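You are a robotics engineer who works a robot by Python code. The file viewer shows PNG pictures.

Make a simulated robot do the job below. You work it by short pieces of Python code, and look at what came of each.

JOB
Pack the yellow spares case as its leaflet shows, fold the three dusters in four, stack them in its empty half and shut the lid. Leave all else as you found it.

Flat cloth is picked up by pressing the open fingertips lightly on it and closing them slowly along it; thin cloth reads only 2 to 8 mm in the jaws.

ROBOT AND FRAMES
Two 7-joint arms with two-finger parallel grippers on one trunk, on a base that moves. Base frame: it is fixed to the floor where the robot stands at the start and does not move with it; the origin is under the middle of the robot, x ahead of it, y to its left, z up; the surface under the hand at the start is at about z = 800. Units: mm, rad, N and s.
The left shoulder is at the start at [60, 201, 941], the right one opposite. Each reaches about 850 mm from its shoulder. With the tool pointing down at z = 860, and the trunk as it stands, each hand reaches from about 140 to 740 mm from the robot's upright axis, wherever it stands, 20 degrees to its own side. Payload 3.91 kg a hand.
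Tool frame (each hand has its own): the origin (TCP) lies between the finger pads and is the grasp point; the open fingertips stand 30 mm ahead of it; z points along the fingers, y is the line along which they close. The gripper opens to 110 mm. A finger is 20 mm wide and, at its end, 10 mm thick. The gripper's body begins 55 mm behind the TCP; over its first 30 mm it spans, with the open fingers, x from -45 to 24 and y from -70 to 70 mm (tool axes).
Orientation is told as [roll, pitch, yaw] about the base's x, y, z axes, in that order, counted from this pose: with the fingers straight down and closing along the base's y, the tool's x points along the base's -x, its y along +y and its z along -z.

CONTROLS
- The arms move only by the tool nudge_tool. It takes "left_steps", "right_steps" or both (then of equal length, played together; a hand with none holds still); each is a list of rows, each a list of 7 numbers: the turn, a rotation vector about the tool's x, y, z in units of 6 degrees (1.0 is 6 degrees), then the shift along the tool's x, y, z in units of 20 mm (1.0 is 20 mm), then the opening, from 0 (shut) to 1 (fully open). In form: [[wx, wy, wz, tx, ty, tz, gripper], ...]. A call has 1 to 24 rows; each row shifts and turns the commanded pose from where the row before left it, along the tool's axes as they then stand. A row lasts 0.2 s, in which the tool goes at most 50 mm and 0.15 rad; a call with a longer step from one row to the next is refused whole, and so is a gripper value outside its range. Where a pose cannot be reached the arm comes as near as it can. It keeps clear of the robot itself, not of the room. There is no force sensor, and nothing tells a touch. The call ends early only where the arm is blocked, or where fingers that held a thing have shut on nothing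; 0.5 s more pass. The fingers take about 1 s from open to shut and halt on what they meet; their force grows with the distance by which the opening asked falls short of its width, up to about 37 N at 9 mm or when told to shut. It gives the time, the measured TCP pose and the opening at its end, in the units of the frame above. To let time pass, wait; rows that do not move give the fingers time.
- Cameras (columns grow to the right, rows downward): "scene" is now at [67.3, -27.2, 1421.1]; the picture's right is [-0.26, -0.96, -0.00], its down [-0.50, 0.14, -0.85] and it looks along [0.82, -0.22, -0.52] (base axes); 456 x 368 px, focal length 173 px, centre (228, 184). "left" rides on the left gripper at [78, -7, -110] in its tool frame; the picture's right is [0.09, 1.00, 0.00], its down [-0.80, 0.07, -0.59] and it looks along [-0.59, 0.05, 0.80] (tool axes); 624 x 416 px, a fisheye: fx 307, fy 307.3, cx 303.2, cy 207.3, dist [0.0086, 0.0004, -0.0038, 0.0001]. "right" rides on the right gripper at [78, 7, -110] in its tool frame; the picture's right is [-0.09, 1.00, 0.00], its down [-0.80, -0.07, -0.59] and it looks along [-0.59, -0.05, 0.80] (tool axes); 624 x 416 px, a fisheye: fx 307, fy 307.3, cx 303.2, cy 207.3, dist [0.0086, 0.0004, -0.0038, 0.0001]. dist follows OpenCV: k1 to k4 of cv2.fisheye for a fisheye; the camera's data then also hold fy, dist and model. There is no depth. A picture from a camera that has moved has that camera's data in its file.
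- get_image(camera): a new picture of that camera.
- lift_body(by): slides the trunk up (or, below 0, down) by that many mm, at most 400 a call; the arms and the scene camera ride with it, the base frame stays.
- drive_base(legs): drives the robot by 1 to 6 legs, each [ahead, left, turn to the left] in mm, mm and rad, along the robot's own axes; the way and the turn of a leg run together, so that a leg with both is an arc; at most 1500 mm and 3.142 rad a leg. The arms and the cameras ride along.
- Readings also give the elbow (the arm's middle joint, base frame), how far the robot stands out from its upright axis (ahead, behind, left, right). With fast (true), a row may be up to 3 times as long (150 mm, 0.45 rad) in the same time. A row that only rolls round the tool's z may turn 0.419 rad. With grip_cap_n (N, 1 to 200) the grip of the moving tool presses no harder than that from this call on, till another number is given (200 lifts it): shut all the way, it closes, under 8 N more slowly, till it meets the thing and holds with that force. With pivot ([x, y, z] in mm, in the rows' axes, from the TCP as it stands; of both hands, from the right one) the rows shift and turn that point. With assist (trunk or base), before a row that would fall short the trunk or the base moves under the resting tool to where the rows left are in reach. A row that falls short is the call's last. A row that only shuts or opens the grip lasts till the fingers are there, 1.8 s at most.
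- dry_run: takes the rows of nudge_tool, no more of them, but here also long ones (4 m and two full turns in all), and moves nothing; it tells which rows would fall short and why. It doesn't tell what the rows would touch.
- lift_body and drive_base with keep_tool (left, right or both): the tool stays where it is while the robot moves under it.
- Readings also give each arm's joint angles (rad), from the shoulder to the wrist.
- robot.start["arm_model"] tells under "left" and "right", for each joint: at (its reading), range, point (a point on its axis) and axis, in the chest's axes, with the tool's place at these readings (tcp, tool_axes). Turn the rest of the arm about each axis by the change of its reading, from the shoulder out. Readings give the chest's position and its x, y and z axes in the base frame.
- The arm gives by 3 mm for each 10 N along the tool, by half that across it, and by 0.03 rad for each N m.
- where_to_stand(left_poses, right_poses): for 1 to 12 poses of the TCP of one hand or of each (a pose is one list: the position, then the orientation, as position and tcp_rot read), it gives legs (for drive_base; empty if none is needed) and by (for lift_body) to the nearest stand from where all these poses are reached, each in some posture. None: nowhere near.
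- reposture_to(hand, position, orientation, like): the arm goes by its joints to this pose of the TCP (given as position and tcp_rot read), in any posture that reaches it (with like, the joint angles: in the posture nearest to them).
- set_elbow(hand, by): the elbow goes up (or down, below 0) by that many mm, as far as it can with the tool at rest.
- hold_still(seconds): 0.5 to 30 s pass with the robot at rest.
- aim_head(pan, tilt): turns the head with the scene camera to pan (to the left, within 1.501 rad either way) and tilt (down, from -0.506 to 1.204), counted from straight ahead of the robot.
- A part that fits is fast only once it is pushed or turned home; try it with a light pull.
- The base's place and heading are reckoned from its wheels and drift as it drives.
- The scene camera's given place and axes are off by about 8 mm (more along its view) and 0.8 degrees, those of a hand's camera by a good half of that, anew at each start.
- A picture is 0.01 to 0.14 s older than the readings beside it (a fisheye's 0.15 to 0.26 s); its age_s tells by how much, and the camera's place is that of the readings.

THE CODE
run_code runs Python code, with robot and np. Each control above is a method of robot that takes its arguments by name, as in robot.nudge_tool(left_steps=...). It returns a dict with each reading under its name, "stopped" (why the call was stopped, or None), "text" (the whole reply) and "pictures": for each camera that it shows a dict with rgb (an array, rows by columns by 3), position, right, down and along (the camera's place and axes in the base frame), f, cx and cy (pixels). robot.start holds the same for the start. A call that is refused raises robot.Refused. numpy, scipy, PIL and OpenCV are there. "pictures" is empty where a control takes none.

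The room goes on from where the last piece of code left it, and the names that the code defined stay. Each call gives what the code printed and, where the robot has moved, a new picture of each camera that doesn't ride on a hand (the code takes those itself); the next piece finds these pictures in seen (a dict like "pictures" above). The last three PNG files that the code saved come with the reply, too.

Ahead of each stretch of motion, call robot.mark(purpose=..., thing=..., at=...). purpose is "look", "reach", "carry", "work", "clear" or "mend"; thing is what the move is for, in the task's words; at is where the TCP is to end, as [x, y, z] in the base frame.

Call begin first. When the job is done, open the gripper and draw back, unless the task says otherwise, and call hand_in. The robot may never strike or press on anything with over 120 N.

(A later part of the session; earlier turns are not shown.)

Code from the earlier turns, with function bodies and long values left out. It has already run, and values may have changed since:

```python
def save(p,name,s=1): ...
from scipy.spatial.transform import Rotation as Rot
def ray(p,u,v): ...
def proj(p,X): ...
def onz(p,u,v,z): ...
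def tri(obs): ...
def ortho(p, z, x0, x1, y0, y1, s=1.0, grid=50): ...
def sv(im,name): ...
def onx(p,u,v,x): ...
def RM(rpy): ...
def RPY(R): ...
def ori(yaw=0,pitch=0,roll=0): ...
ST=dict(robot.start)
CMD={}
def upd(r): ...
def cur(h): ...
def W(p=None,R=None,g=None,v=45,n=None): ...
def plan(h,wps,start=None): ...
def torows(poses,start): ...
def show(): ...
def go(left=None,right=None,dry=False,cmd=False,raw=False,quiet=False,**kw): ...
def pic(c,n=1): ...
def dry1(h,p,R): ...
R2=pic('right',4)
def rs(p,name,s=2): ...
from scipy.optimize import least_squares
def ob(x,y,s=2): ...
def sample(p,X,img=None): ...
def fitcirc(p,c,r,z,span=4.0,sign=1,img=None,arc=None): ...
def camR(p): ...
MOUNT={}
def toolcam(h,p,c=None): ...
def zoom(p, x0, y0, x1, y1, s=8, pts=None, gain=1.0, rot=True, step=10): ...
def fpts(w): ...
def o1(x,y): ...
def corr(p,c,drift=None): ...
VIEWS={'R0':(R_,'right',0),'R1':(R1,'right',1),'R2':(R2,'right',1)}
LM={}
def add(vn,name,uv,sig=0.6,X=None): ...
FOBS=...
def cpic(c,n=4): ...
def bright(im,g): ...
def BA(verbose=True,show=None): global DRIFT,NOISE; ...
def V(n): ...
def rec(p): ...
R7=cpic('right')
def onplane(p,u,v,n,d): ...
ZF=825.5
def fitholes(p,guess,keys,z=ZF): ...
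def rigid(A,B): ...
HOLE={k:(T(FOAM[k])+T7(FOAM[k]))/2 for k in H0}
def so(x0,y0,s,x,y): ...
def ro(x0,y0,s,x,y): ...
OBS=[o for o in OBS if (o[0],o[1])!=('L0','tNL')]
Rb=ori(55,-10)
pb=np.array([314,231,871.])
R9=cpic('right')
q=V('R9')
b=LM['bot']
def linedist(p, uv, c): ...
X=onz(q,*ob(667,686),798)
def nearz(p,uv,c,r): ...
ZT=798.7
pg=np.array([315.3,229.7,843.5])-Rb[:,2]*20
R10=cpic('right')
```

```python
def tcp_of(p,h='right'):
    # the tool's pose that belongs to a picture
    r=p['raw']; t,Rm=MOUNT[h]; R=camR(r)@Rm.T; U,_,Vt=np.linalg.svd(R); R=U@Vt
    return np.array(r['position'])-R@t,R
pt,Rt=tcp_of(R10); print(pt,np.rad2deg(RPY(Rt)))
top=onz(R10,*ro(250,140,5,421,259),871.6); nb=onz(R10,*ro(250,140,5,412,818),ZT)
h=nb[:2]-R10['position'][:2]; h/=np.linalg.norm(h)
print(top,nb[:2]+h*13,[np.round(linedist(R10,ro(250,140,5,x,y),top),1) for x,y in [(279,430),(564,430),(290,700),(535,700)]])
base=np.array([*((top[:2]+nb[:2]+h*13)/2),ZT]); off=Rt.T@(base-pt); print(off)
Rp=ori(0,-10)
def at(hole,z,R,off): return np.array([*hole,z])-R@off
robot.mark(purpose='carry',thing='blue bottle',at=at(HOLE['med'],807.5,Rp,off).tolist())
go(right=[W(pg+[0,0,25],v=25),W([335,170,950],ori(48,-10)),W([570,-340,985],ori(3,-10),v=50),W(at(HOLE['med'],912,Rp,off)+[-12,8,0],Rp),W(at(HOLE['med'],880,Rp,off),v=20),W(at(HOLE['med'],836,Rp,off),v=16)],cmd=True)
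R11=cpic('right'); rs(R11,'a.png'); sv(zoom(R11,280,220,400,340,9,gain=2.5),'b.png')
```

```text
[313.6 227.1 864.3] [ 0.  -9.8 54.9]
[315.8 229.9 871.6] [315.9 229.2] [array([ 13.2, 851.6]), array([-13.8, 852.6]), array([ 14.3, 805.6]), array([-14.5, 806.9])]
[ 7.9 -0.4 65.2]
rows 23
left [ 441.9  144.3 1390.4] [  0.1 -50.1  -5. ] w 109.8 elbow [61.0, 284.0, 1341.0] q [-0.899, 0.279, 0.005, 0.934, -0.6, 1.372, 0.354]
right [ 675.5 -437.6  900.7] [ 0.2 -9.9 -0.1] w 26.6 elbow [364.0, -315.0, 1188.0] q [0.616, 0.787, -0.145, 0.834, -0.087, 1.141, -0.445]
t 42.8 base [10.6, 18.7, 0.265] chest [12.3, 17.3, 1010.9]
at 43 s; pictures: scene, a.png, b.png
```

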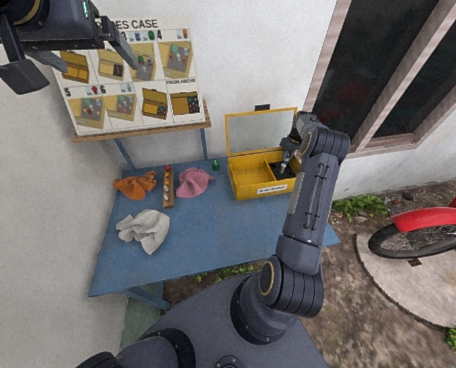

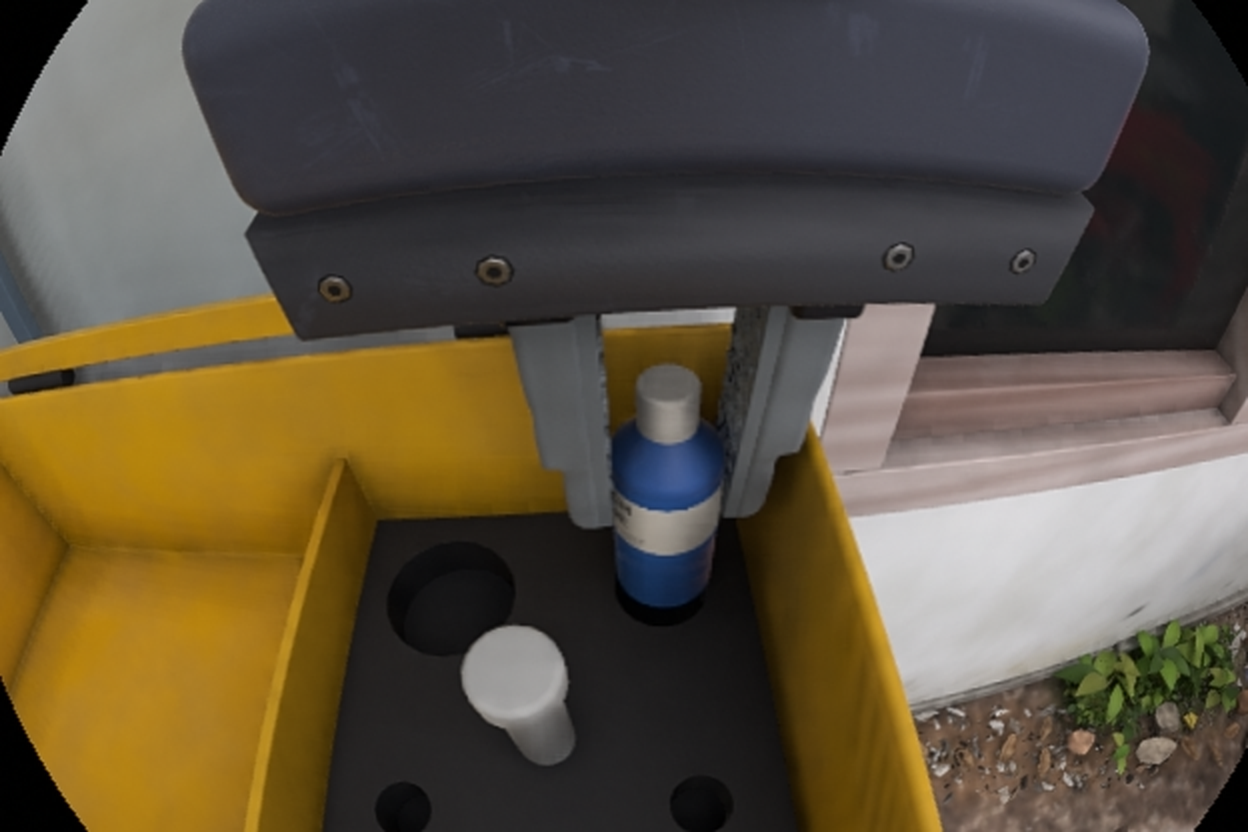

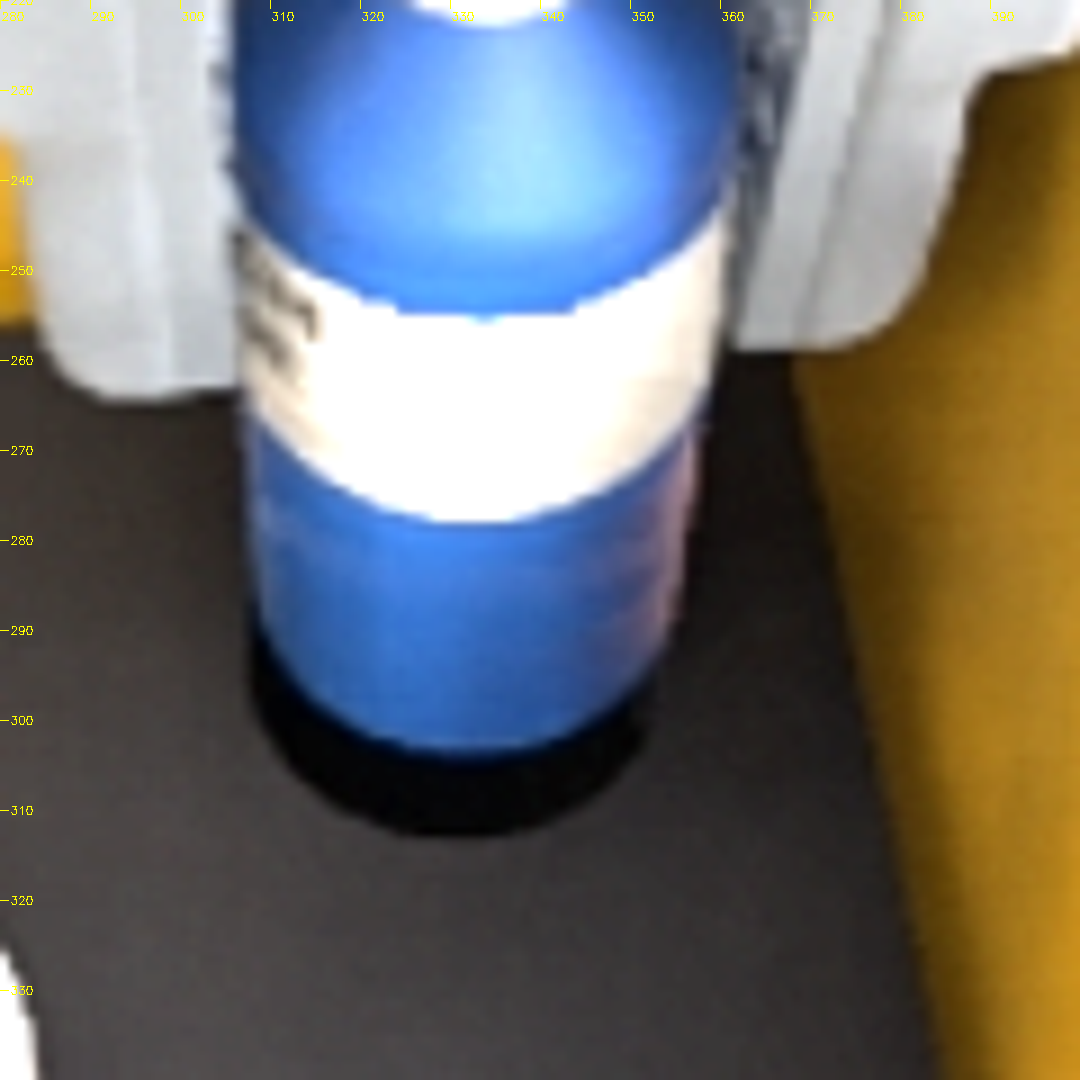

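```python
pt,Rt=tcp_of(R11); bb=pt+Rt@off; print('bottle base',bb,'cmd',CMD['right'][0],'tcp',pt)
print('med',fitcirc(R11,HOLE['med'],14.8,ZF,span=2,arc=(np.pi-1.3,np.pi+1.3)))
print('big',fitcirc(R11,HOLE['big'],21.5,ZF,span=2,arc=(-1.8,2.8)),HOLE['big'])
print('aF',fitcirc(R11,HOLE['aF'],8.2,ZF,span=2,arc=(-2.3,2.3)),HOLE['aF'])
print('hole near edge',onz(R11,*ro(280,220,9,452,836),ZF),'bottle near edge',onz(R11,*ro(280,220,9,462,759),bb[2]))
th=np.linspace(0,2*np.pi,40)
def ring(c,r,z): return np.stack([c[0]+r*np.cos(th),c[1]+r*np.sin(th),0*th+z],1)
sv(zoom(R11,280,240,390,330,11,gain=2.5,pts=np.vstack([proj(R11,ring(bb,14,bb[2]+1)),proj(R11,ring(HOLE['med'],14.8,ZF))])),'a.png')
```

```text
bottle base [ 678.9 -437.   835.9] cmd [ 676.3 -435.9  901.6] tcp [ 675.6 -436.7  901.5]
med (array([ 679. , -435.9]), np.float64(14.463846669244788), 0.12526648857195347)
big (array([ 679.5, -367.7]), np.float64(21.679515762902902), 0.12826083925258797) [ 680.1 -368.1]
aF (array([ 609.2, -439.7]), np.float64(8.225066185426872), 0.15536202329444207) [ 609.6 -440.1]
hole near edge [ 665.  -434.2  825.5] bottle near edge [ 665.3 -434.8  835.9]
at 43 s; pictures: a.png
```

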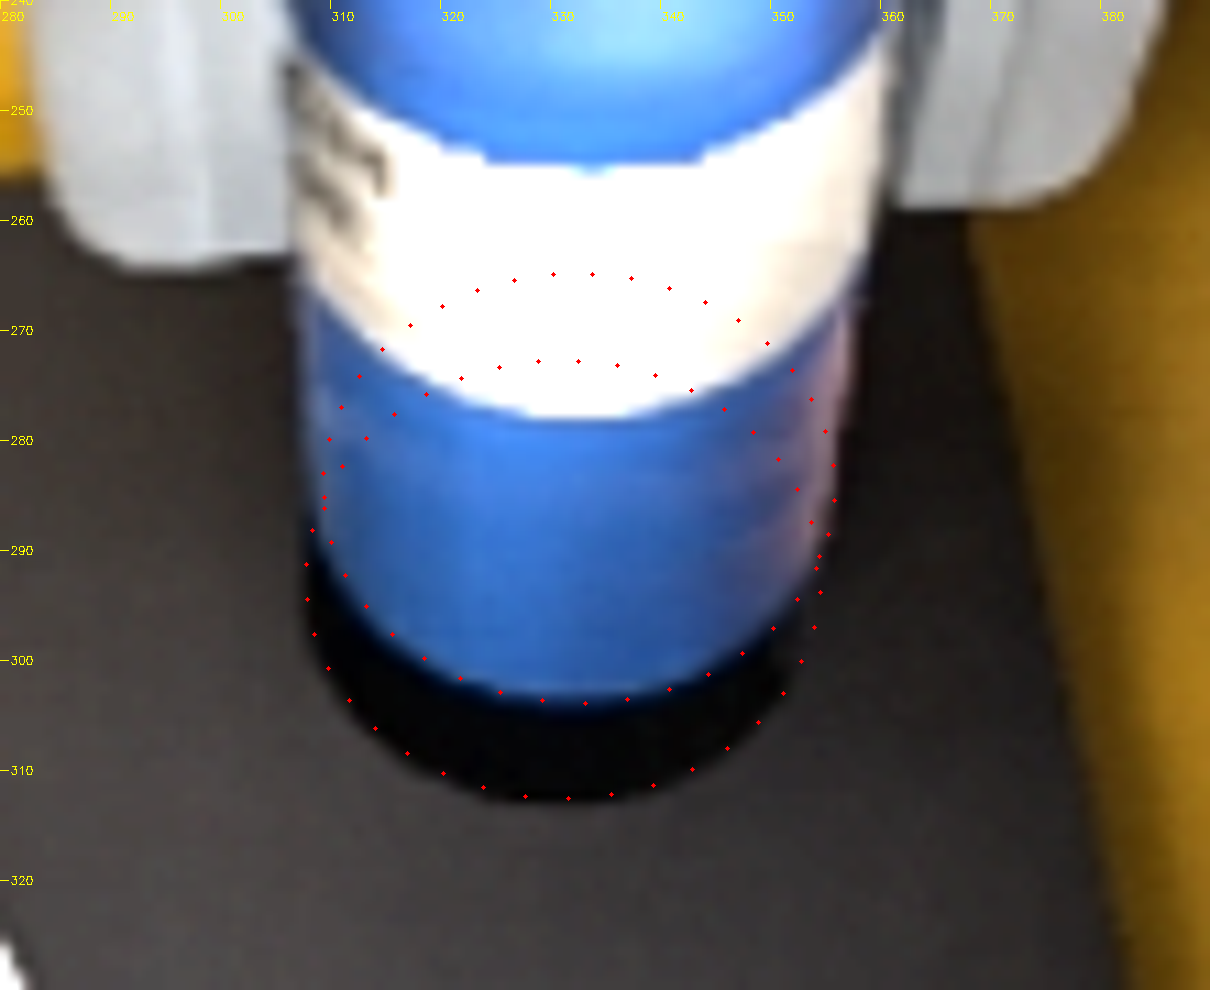

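```python
p,R=CMD['right']; d=np.array([0.5,0.9,0])
go(right=[W(p+d+[0,0,-6],v=6),W(p+d+[0,0,-30.5],v=5)],cmd=True)
print(CMD['right'][0])
R12=cpic('right'); print(tcp_of(R12)[0]); sv(zoom(R12,250,140,420,340,5,gain=1.5),'a.png')
```

```text
rows 7
left [ 441.3  144.8 1390.7] [  0.1 -50.2  -5. ] w 109.8 elbow [61.0, 285.0, 1342.0] q [-0.899, 0.279, 0.005, 0.935, -0.6, 1.372, 0.354]
right [ 675.6 -436.4  873.4] [  0.1 -10.   -0.1] w 26.6 elbow [369.0, -317.0, 1179.0] q [0.627, 0.819, -0.143, 0.864, -0.084, 1.079, -0.447]
t 44.5 base [10.6, 18.7, 0.265] chest [11.8, 17.7, 1011.1]
[ 676.8 -435.   871.1]
[ 675.8 -435.5  874.1]
at 45 s; pictures: scene, a.png
```

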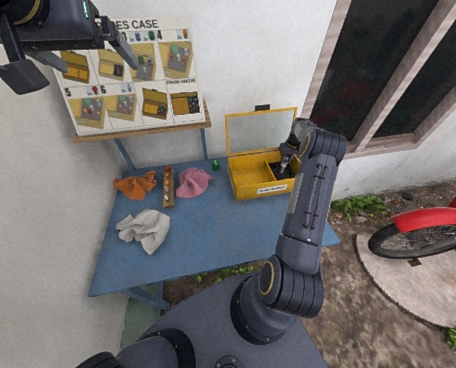

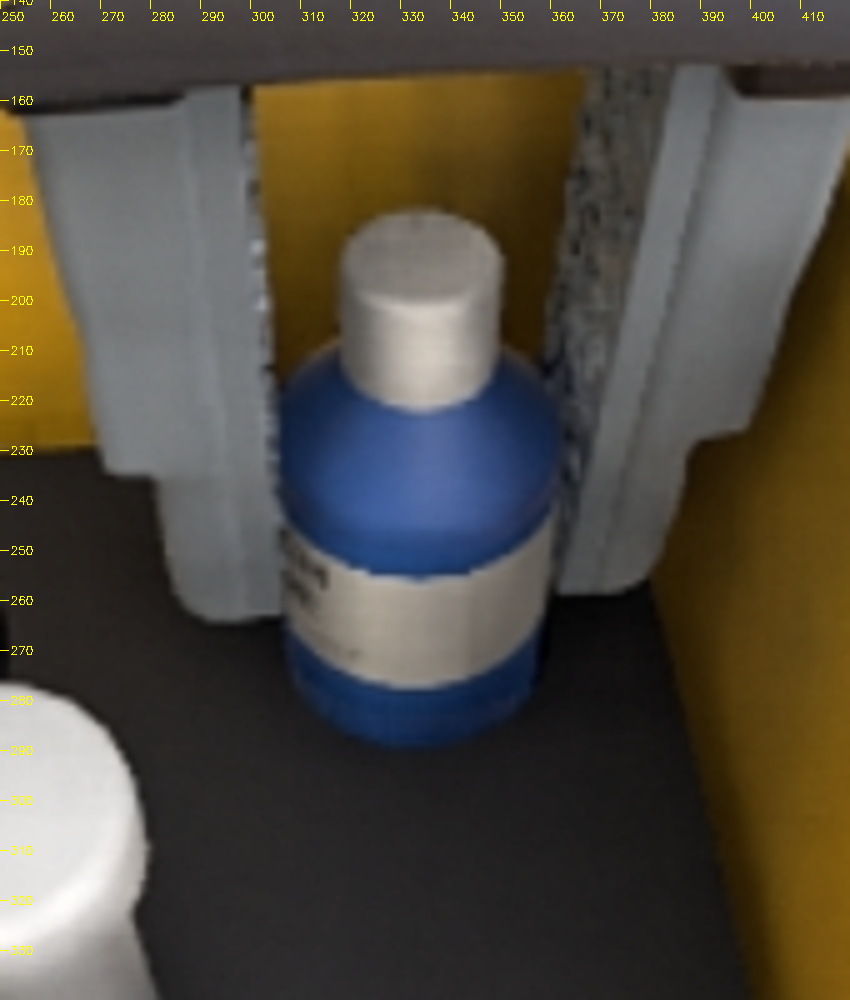

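```python
print('divider far top',tri([(rec(R11),*ob(341,459)),(V('R8'),*ob(500,472)),(V('R1'),*ro(235,150,6,864,322))]))
X,_=tri([(rec(R11),*ob(341,459)),(V('R8'),*ob(500,472))]); print(X)
q7=rec(R7); print('div R7',[onz(q7,*ob(x,y),861) for x,y in [(374,600),(387,600),(359,800),(375,800)]])
print('div R11',[onz(rec(R11),*ob(x,y),861) for x,y in [(247,820),(261,820),(290,600),(301,600)]])
print('shelf R bottom',tri([(V('S3'),633/3-.5,379/3-.5),(V('S2'),*so(90,0,5,679,86)),(V('L2'),*ob(889,795)),(V('R0'),624-470/6-.5,416-380/6-.5)]))
print('shelf L top',tri([(V('S3'),218/3-.5,412/3-.5),(V('L2'),*ob(255,732)),(V('R1'),*ob(40,205)),(V('L0'),1162/2,648/2)]))
print('shelf L bot',tri([(V('S3'),224/3-.5,427/3-.5),(V('L2'),*ob(256,746)),(V('R1'),*ob(43,217))]))
q2=V('R2'); gt=LM['greentop']
print('can',gt,fitcirc(q2,gt,21,gt[2],span=3,sign=-1,img=q2['rgb'][...,1].astype(float)*2-q2['rgb'][...,0]-q2['rgb'][...,2]))
print([np.round(linedist(q2,ro(360,140,5,x,y),gt),1) for x,y in [(1130,953),(1170,1122)]])
print('pink top',tri([(q2,*ro(360,140,5,838,417)),(V('R9'),*ob(1230,372))]))
```

```text
divider far top (array([ 697.8, -335. ,  865.9]), [7.5, 16.9, 12.1])
[ 679.5 -344.3  880. ]
div R7 [array([ 598.8, -334. ,  861. ]), array([ 598.8, -337.1,  861. ]), array([ 556.1, -333.4,  861. ]), array([ 556.4, -336.8,  861. ])]
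div R11 [array([ 595.7, -333.2,  861. ]), array([ 596.3, -337.2,  861. ]), array([ 657.1, -332.6,  861. ]), array([ 657.2, -336.2,  861. ])]
shelf R bottom (array([ 640.1,  -60. , 1122.7]), [0.8, 1.8, 1.6, 1.2])
shelf L top (array([ 639.8,  394.9, 1137.7]), [4.9, 1.3, 1.5, 6.7])
shelf L bot (array([ 637.9,  396.1, 1125.7]), [0.8, 1.2, 0.8])
can [756.  -77.6 845.4] (array([755.2, -77.1]), np.float64(21.487531068720518), 0.8336450336573652)
[array([ 21.6, 820.6]), array([-19.6, 820.5])]
pink top (array([694.5,  73.2, 853.4]), [0.1, 0.1])
at 45 s; pictures: none, as the robot has not moved
```

```python
print(onx(rec(R11),*ob(341,459),713.5),onx(V('R1'),*ro(235,150,6,864,322),713.5),onx(V('S2'),*so(90,0,5,988,413),713.5))
p,R=CMD['right']
robot.mark(purpose='clear',thing='blue bottle',at=[660,-425,945])
go(right=[W(p+[0,0,2],g=0.285,n=3),W(g=0.285),W(p+[-1,0,35],v=17),W([660,-425,945],g=0.34,v=30)],cmd=True,grip_cap_n=200,quiet=True)
R13=cpic('right'); sv(zoom(R13,180,150,480,416,4,gain=1.3),'a.png')
Rg=ori(-55,-28)
robot.mark(purpose='reach',thing='green can',at=[750,-69,856])
go(right=[W([600,-300,975],ori(-15,-15),g=0.5),W([585,-110,960],ori(-45,-25),g=0.62),W([625,-20,905],Rg,v=40)],cmd=True)
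R14=cpic('right'); rs(R14,'b.png')
```

```text
[ 713.5 -333.   856.9] [ 713.5 -332.2  864.6] [ 713.5 -333.   855.4]
rows 12
left [ 441.6  146.  1390.4] [  0.1 -50.2  -5. ] w 109.8 elbow [61.0, 284.0, 1341.0] q [-0.901, 0.281, 0.005, 0.932, -0.602, 1.374, 0.354]
right [624.3 -20.5 904.5] [ -0.5 -27.9 -54.8] w 68.0 elbow [333.0, -62.0, 1254.0] q [-0.483, 0.885, -0.419, 1.367, -0.604, 1.021, 1.742]
t 50.3 base [10.6, 18.7, 0.263] chest [12.2, 18.8, 1010.6]
at 50 s; pictures: scene, a.png, b.png
```

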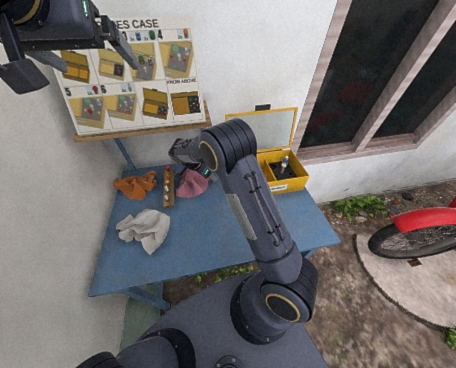

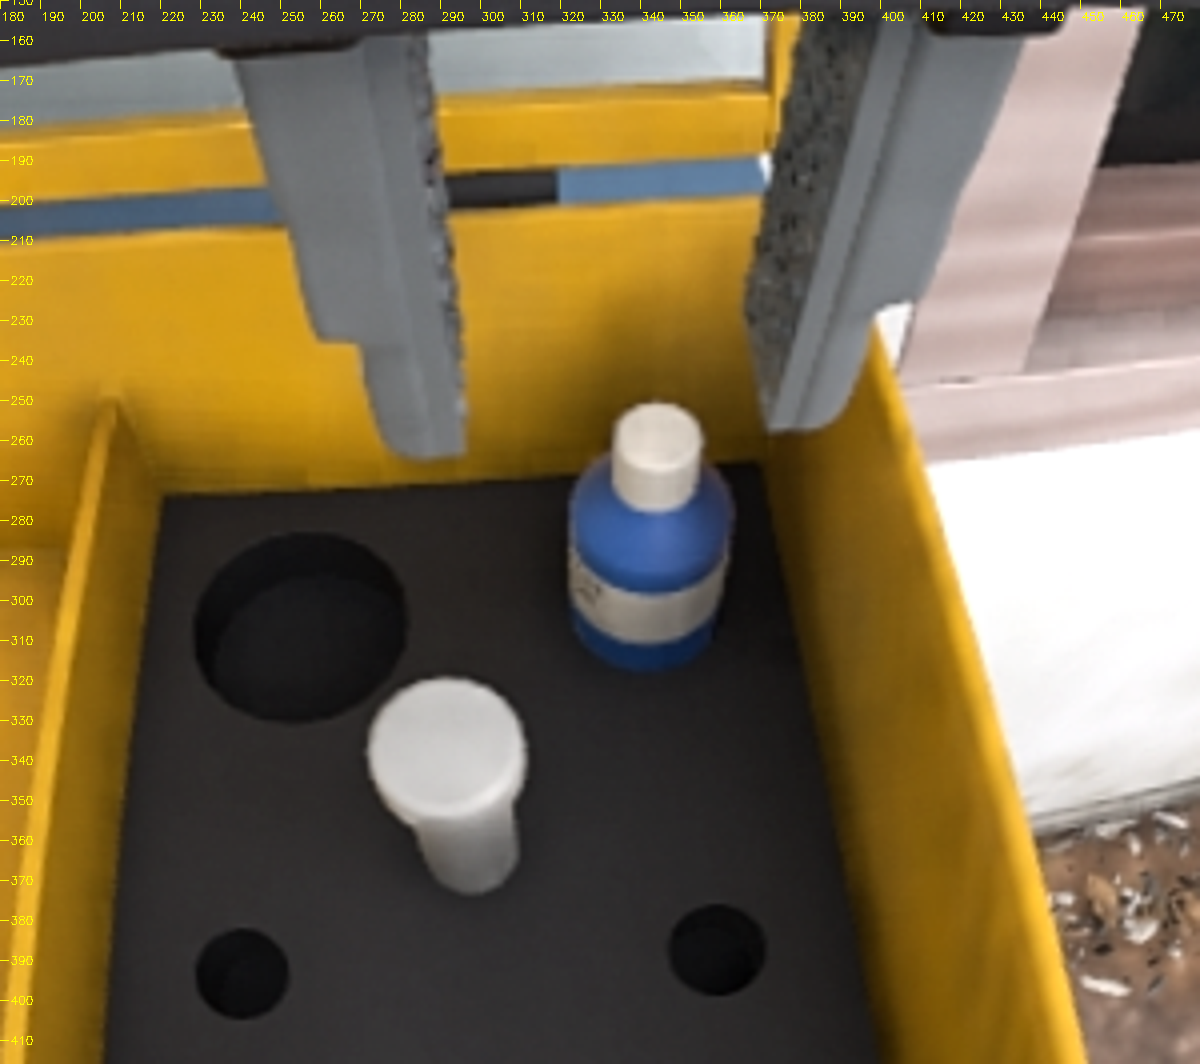

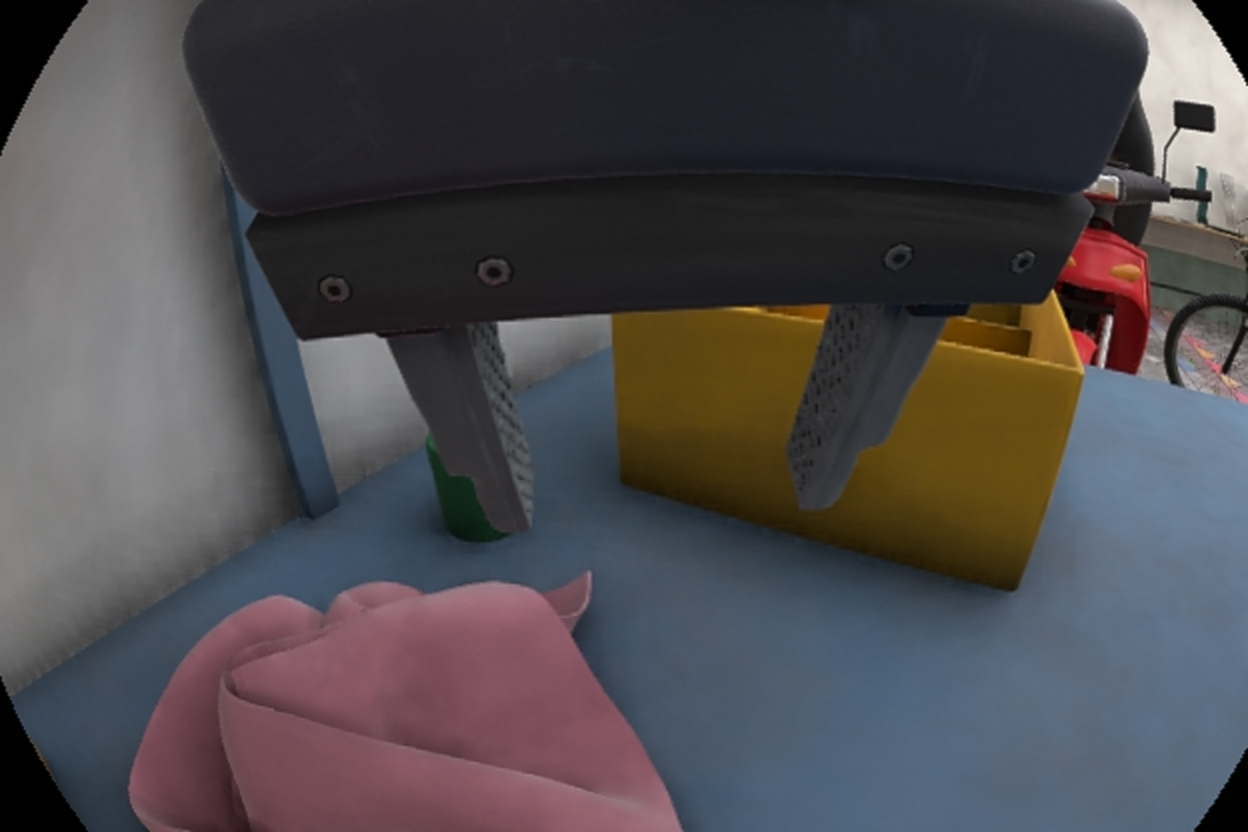

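```python
def FK(h,q=None):
    m=robot.start['arm_model'][h]; q=ST[h+'_joint angles'] if q is None else q
    Rr=np.eye(3); t=np.zeros(3); pts=[]; axs=[]
    for i in range(7):
        a=Rr@np.array(m['axis'][i]); a/=np.linalg.norm(a); pnt=Rr@np.array(m['point'][i])+t
        pts.append(pnt); axs.append(a)
        Q=Rot.from_rotvec(a*(q[i]-m['at'][i])).as_matrix(); Rr=Q@Rr; t=Q@(t-pnt)+pnt
    pts.append(Rr@np.array(m['tcp'])+t)
    C=np.array(ST['chest axes']).T; c=np.array(ST['chest position'])
    return np.array(pts)@C.T+c,np.array(axs)@C.T
def shelfgap(h='right'):
    pts,ax=FK(h); E,Wr=pts[3],pts[5]
    lo=np.array([638,-62,1122]); hi=np.array([860,398,1400])
    def dist(X): return np.linalg.norm(np.maximum(0,np.maximum(lo-X,X-hi)))
    g1=min(dist(Wr+(E-Wr)*s)-(38+15*s) for s in np.linspace(0,1,30))
    g2=min(dist(Wr+ax[5]*s)-34 for s in (-30,0,30))
    return Wr,round(g1),round(g2)
print(FK('right')[0],shelfgap())
r=upd(robot.set_elbow(hand='right',by=-80)); print(r['stopped']); show(); print(shelfgap())
```

```text
[[ 106.3 -106.7  859.8]
 [ 120.6 -159.8 1011. ]
 [ 184.7 -130.  1083.7]
 [ 334.1  -60.4 1253.5]
 [ 409.1  -22.  1200. ]
 [ 568.5   59.4 1086.1]
 [ 587.    32.1 1024.3]
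 [ 622.6  -20.3  905.1]] (array([ 568.5,   59.4, 1086.1]), 40, 21)
None
left [ 441.9  145.2 1390.4] [  0.1 -50.2  -5. ] w 109.8 elbow [62.0, 284.0, 1341.0] q [-0.901, 0.281, 0.005, 0.93, -0.6, 1.374, 0.354]
right [624.4 -21.2 905.1] [ -0.3 -27.7 -54.8] w 68.0 elbow [412.0, -198.0, 1178.0] q [0.169, 0.956, 0.7, 1.368, -1.384, 1.496, 2.061]
t 52.2 base [10.6, 18.7, 0.265] chest [12.4, 18.2, 1010.3]
(array([ 568.5,   58. , 1087.9]), 39, 15)
at 52 s; pictures: scene
```

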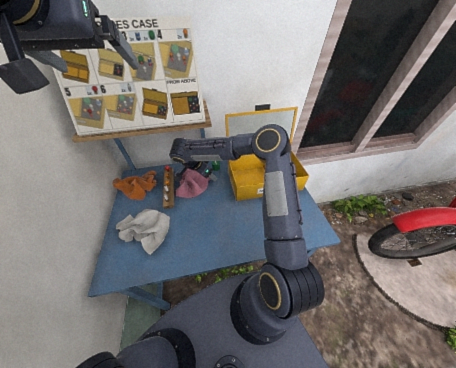

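```python
go(right=[W([660,-20,876],Rg,v=25),W([720.7,-27.7,870],v=25)])
print(shelfgap())
R15=cpic('right'); rs(R15,'a.png'); sv(zoom(R15,270,170,400,300,8,gain=1.8),'b.png')
```

```text
rows 5
left [ 441.6  145.4 1390.4] [  0.1 -50.2  -5. ] w 109.8 elbow [61.0, 285.0, 1342.0] q [-0.901, 0.278, 0.005, 0.939, -0.602, 1.37, 0.358]
right [720.9 -28.7 870.3] [  0.  -28.2 -55.1] w 68.0 elbow [441.0, -159.0, 1117.9] q [0.127, 1.185, 0.639, 0.909, -1.452, 1.452, 1.799]
t 53.6 base [10.6, 18.7, 0.265] chest [12.4, 18.4, 1011.5]
(array([ 663.9,   51. , 1052. ]), 19, 22)
at 54 s; pictures: scene, a.png, b.png
```

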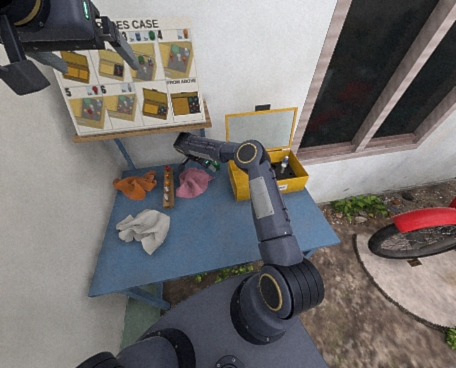

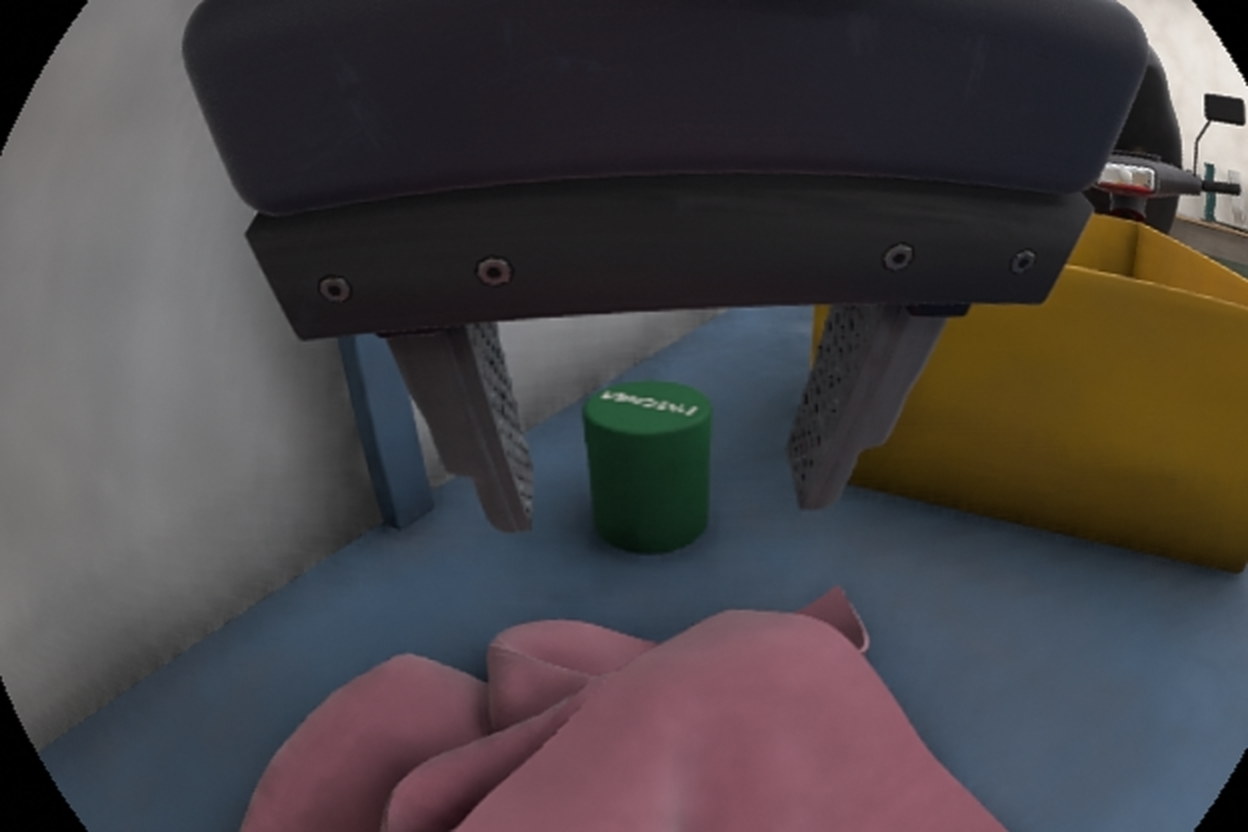

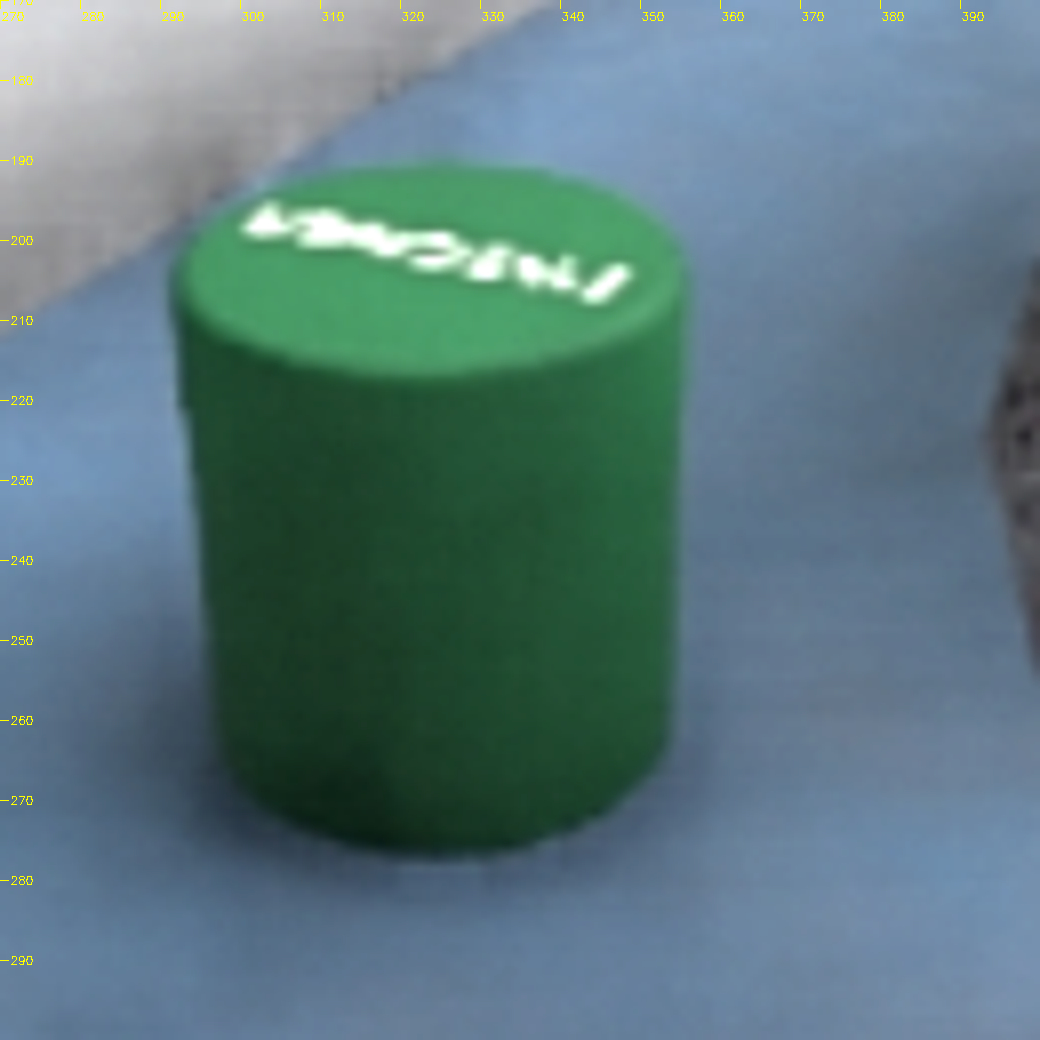

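```python
z_=lambda x,y: ro(270,170,8,x,y)
def f(x):
    c=x[:2]; r=x[2]; o=[]
    for (u,v),s in [((172,290),1),((692,290),-1),((213,720),1),((676,720),-1)]: o.append(linedist(R15,z_(u,v),c)[0]-s*r)
    o.append((nearz(R15,z_(440,858),c,r-0.7)-ZT)*0.7)
    o.append((linedist(q2,ro(360,140,5,1130,953),c)[0]-r)*.5); o.append((linedist(q2,ro(360,140,5,1170,1122),c)[0]+r)*.5)
    return o
s=least_squares(f,[755,-77,21]); print(s.x,s.fun); gc=s.x[:2]; gr=s.x[2]
print('top',nearz(R15,z_(420,380),gc,gr),nearz(R15,z_(445,161),gc,-gr+.7))
```

```text
[757.5 -78.6  20.8] [ 0.2 -0.7  0.   0.   1.6  0.9  1. ]
top 846.2819482453247 847.1190962781961
at 54 s; pictures: none, as the robot has not moved
```

```python
pg=np.array([757,-78.2,838.5])-Rg[:,2]*22
go(right=[W(pg+[-6,8,3],Rg,g=0.55,v=20),W(pg,v=8)],quiet=True)
go(right=[W(g=0)],cmd=True,grip_cap_n=22); print(shelfgap())
R16=cpic('right'); sv(zoom(R16,240,150,430,330,6,gain=1.8),'a.png')
```

```text
rows 1
left [ 441.8  145.2 1390.4] [  0.1 -50.2  -5. ] w 109.8 elbow [61.0, 285.0, 1342.0] q [-0.901, 0.278, 0.005, 0.937, -0.602, 1.372, 0.356]
right [750.8 -69.4 857.6] [  0.2 -28.  -55.2] w 41.4 elbow [445.0, -170.0, 1104.0] q [0.176, 1.215, 0.614, 0.805, -1.445, 1.395, 1.684]
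t 55.9 base [10.6, 18.7, 0.265] chest [12.5, 18.3, 1011.5]
(array([ 693.7,   10. , 1039.5]), 24, 35)
at 56 s; pictures: scene, a.png
```

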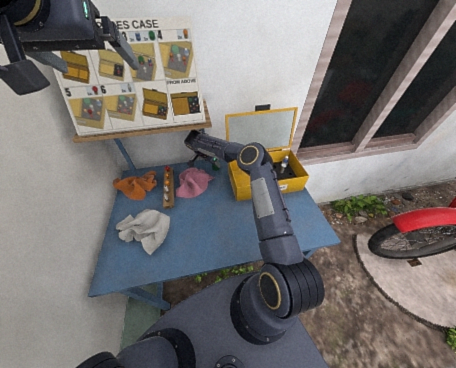

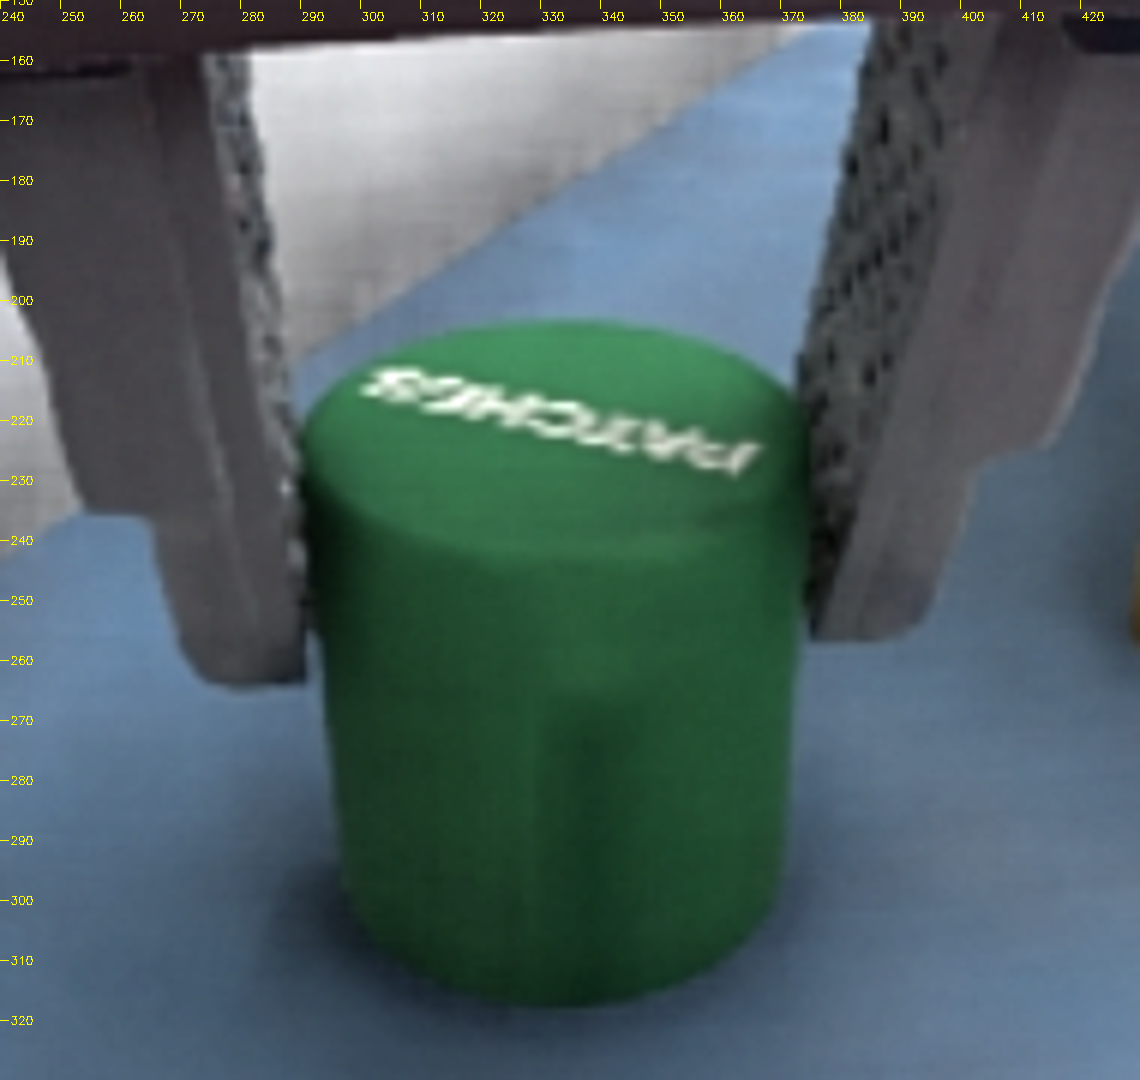

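```python
print('pink tip',tri([(rec(R14),*ob(588,572)),(R15,*ob(839,588)),(q2,*ro(360,140,5,882,1075))]))
z_=lambda x,y: ro(240,150,6,x,y)
def f(x):
    c=x[:2]; r=21.1; o=[]
    for (u,v),s in [((322,640),1),((803,640),-1),((340,860),1),((786,860),-1)]: o.append(linedist(R16,z_(u,v),c)[0]-s*r)
    o.append((nearz(R16,z_(565,1009),c,r-0.7)-ZT)*0.7)
    o.append((nearz(R16,z_(560,562),c,r-0.5)-nearz(R16,z_(565,320),c,-r+0.7))*0.3)
    return o
s=least_squares(f,[757,-78]); print(s.x,s.fun)
pt,Rt=tcp_of(R16); off=Rt.T@(np.array([*s.x,ZT])-pt); print(off,np.rad2deg(RPY(Rt)))
Rp=ori(0,-28)
robot.mark(purpose='carry',thing='green can',at=at(HOLE['big'],808,Rp,off).tolist())
go(right=[W(pg+[-3,0,15],v=15),W([690,-72,873],v=32),W([615,-62,878],v=40),W([585,-75,960],ori(-45,-28)),W([585,-170,980],ori(-25,-28)),W([635,-345,975],Rp),W(at(HOLE['big'],895,Rp,off)+[-8,0,0],v=30),W(at(HOLE['big'],870,Rp,off),v=25),W(at(HOLE['big'],835,Rp,off),v=18)],cmd=True)
R17=cpic('right'); rs(R17,'a.png')
```

```text
pink tip (array([683.1, -60.2, 809.1]), [0.7, 1.6, 1.1])
[758.6 -79.9] [-0.2 -0.2  0.3  0.1  0.  -0.1]
[15.8 -0.4 59. ] [  0.2 -27.8 -55.1]
rows 22
left [ 442.   144.3 1390.4] [  0.2 -50.1  -5.1] w 109.8 elbow [61.0, 284.0, 1341.0] q [-0.899, 0.281, 0.005, 0.934, -0.599, 1.372, 0.354]
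right [ 666.5 -366.4  892.7] [  0.1 -28.    0. ] w 41.4 elbow [275.0, -419.0, 1166.0] q [1.208, 0.763, 1.002, 1.401, -1.121, 0.796, 0.237]
t 60.8 base [10.6, 18.7, 0.265] chest [12.1, 17.3, 1011.2]
at 61 s; pictures: scene, a.png
```

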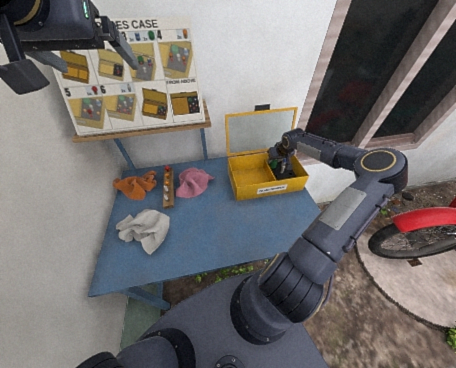

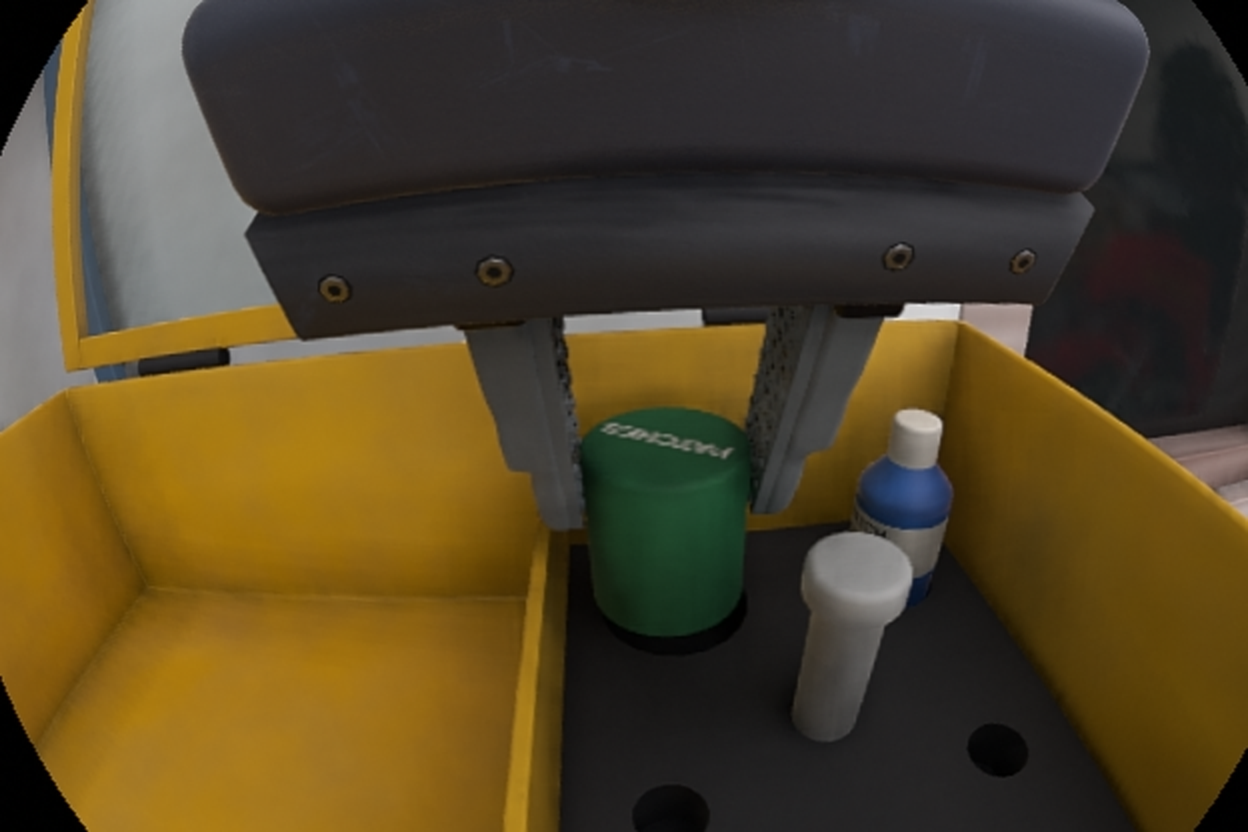

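```python
R17=cpic('right'); pt,Rt=tcp_of(R17); bb=pt+Rt@off; print('can base',bb,'cmd',CMD['right'][0],'tcp',pt)
hb=fitcirc(R17,HOLE['big'],21.6,ZF,span=3,arc=(np.pi-0.9,np.pi+1.4)); print('big',hb,HOLE['big'])
ha=fitcirc(R17,HOLE['aF'],8.2,ZF,span=3); print('aF',ha,HOLE['aF'])
ha=fitcirc(R17,HOLE['aN'],8.2,ZF,span=3,arc=(-2,2)); print('aN',ha,HOLE['aN'])
sv(zoom(R17,270,230,400,340,10,gain=2.5,pts=np.vstack([proj(R17,ring(bb,21.1,bb[2]+.7)),proj(R17,ring(hb[0],hb[1],ZF))])),'a.png')
print('divider',[onz(R17,*ob(x,y),857) for x,y in [(529,600),(544,600),(508,800),(529,800)]])
```

```text
can base [ 680.4 -366.   834. ] cmd [ 666.3 -367.7  894.5] tcp [ 666.8 -365.7  893.5]
big (array([ 682.2, -367.7]), np.float64(21.751183308387102), 0.10919104304275401) [ 680.1 -368.1]
aF (array([ 611.7, -439.8]), np.float64(8.25024136415525), 0.06906233330028945) [ 609.6 -440.1]
aN (array([ 611.9, -359.4]), np.float64(8.30269289117754), 0.06162373506273697) [ 609.9 -359.8]
divider [array([ 652.5, -331.3,  857. ]), array([ 652.3, -334.8,  857. ]), array([ 600.3, -331. ,  857. ]), array([ 600.3, -334.6,  857. ])]
at 61 s; pictures: a.png
```

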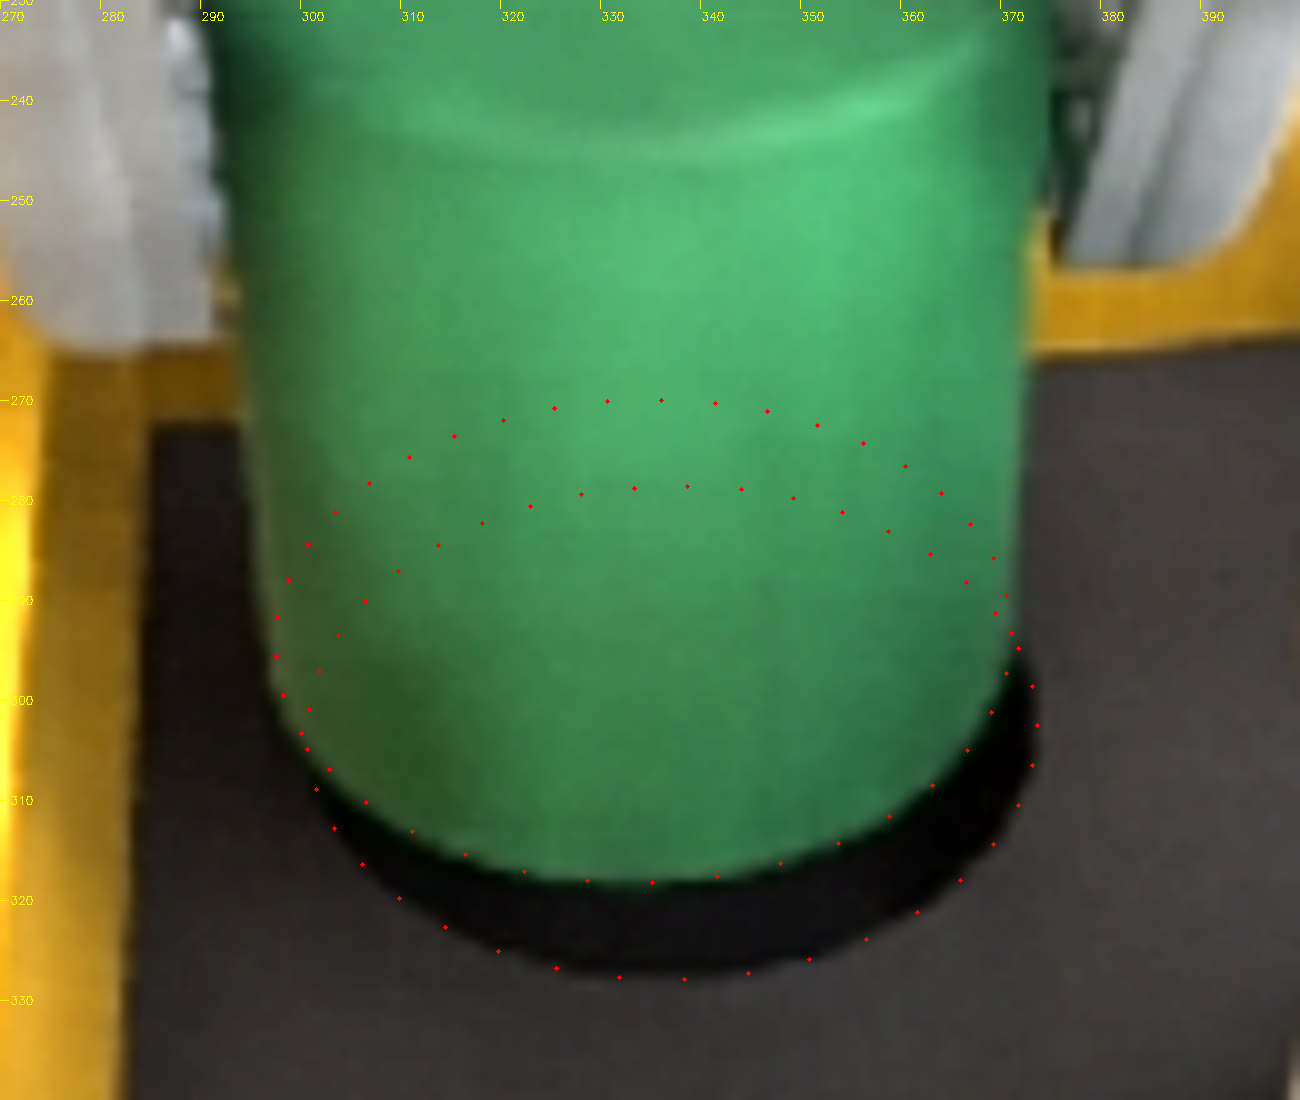

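```python
p,R=CMD['right']; d=np.array([1.5,-2.0,0])
go(right=[W(p+d+[0,0,-3],v=6,n=2),W(p+d+[0,0,-27.5],v=5)],cmd=True)
print(CMD['right'][0])
R18=cpic('right'); print(tcp_of(R18)[0]); sv(zoom(R18,230,160,440,340,6,gain=1.8),'a.png')
```

```text
rows 7
left [ 441.6  144.5 1390.5] [  0.1 -50.2  -5. ] w 109.8 elbow [61.0, 285.0, 1342.0] q [-0.897, 0.279, 0.005, 0.935, -0.599, 1.37, 0.354]
right [ 668.5 -369.   867.5] [  0.  -28.2   0. ] w 41.4 elbow [281.0, -421.0, 1155.0] q [1.197, 0.801, 0.958, 1.403, -1.155, 0.745, 0.255]
t 62.5 base [10.6, 18.7, 0.265] chest [11.7, 17.4, 1011.3]
[ 667.8 -369.7  867. ]
[ 668.5 -368.2  868.2]
at 63 s; pictures: scene, a.png
```

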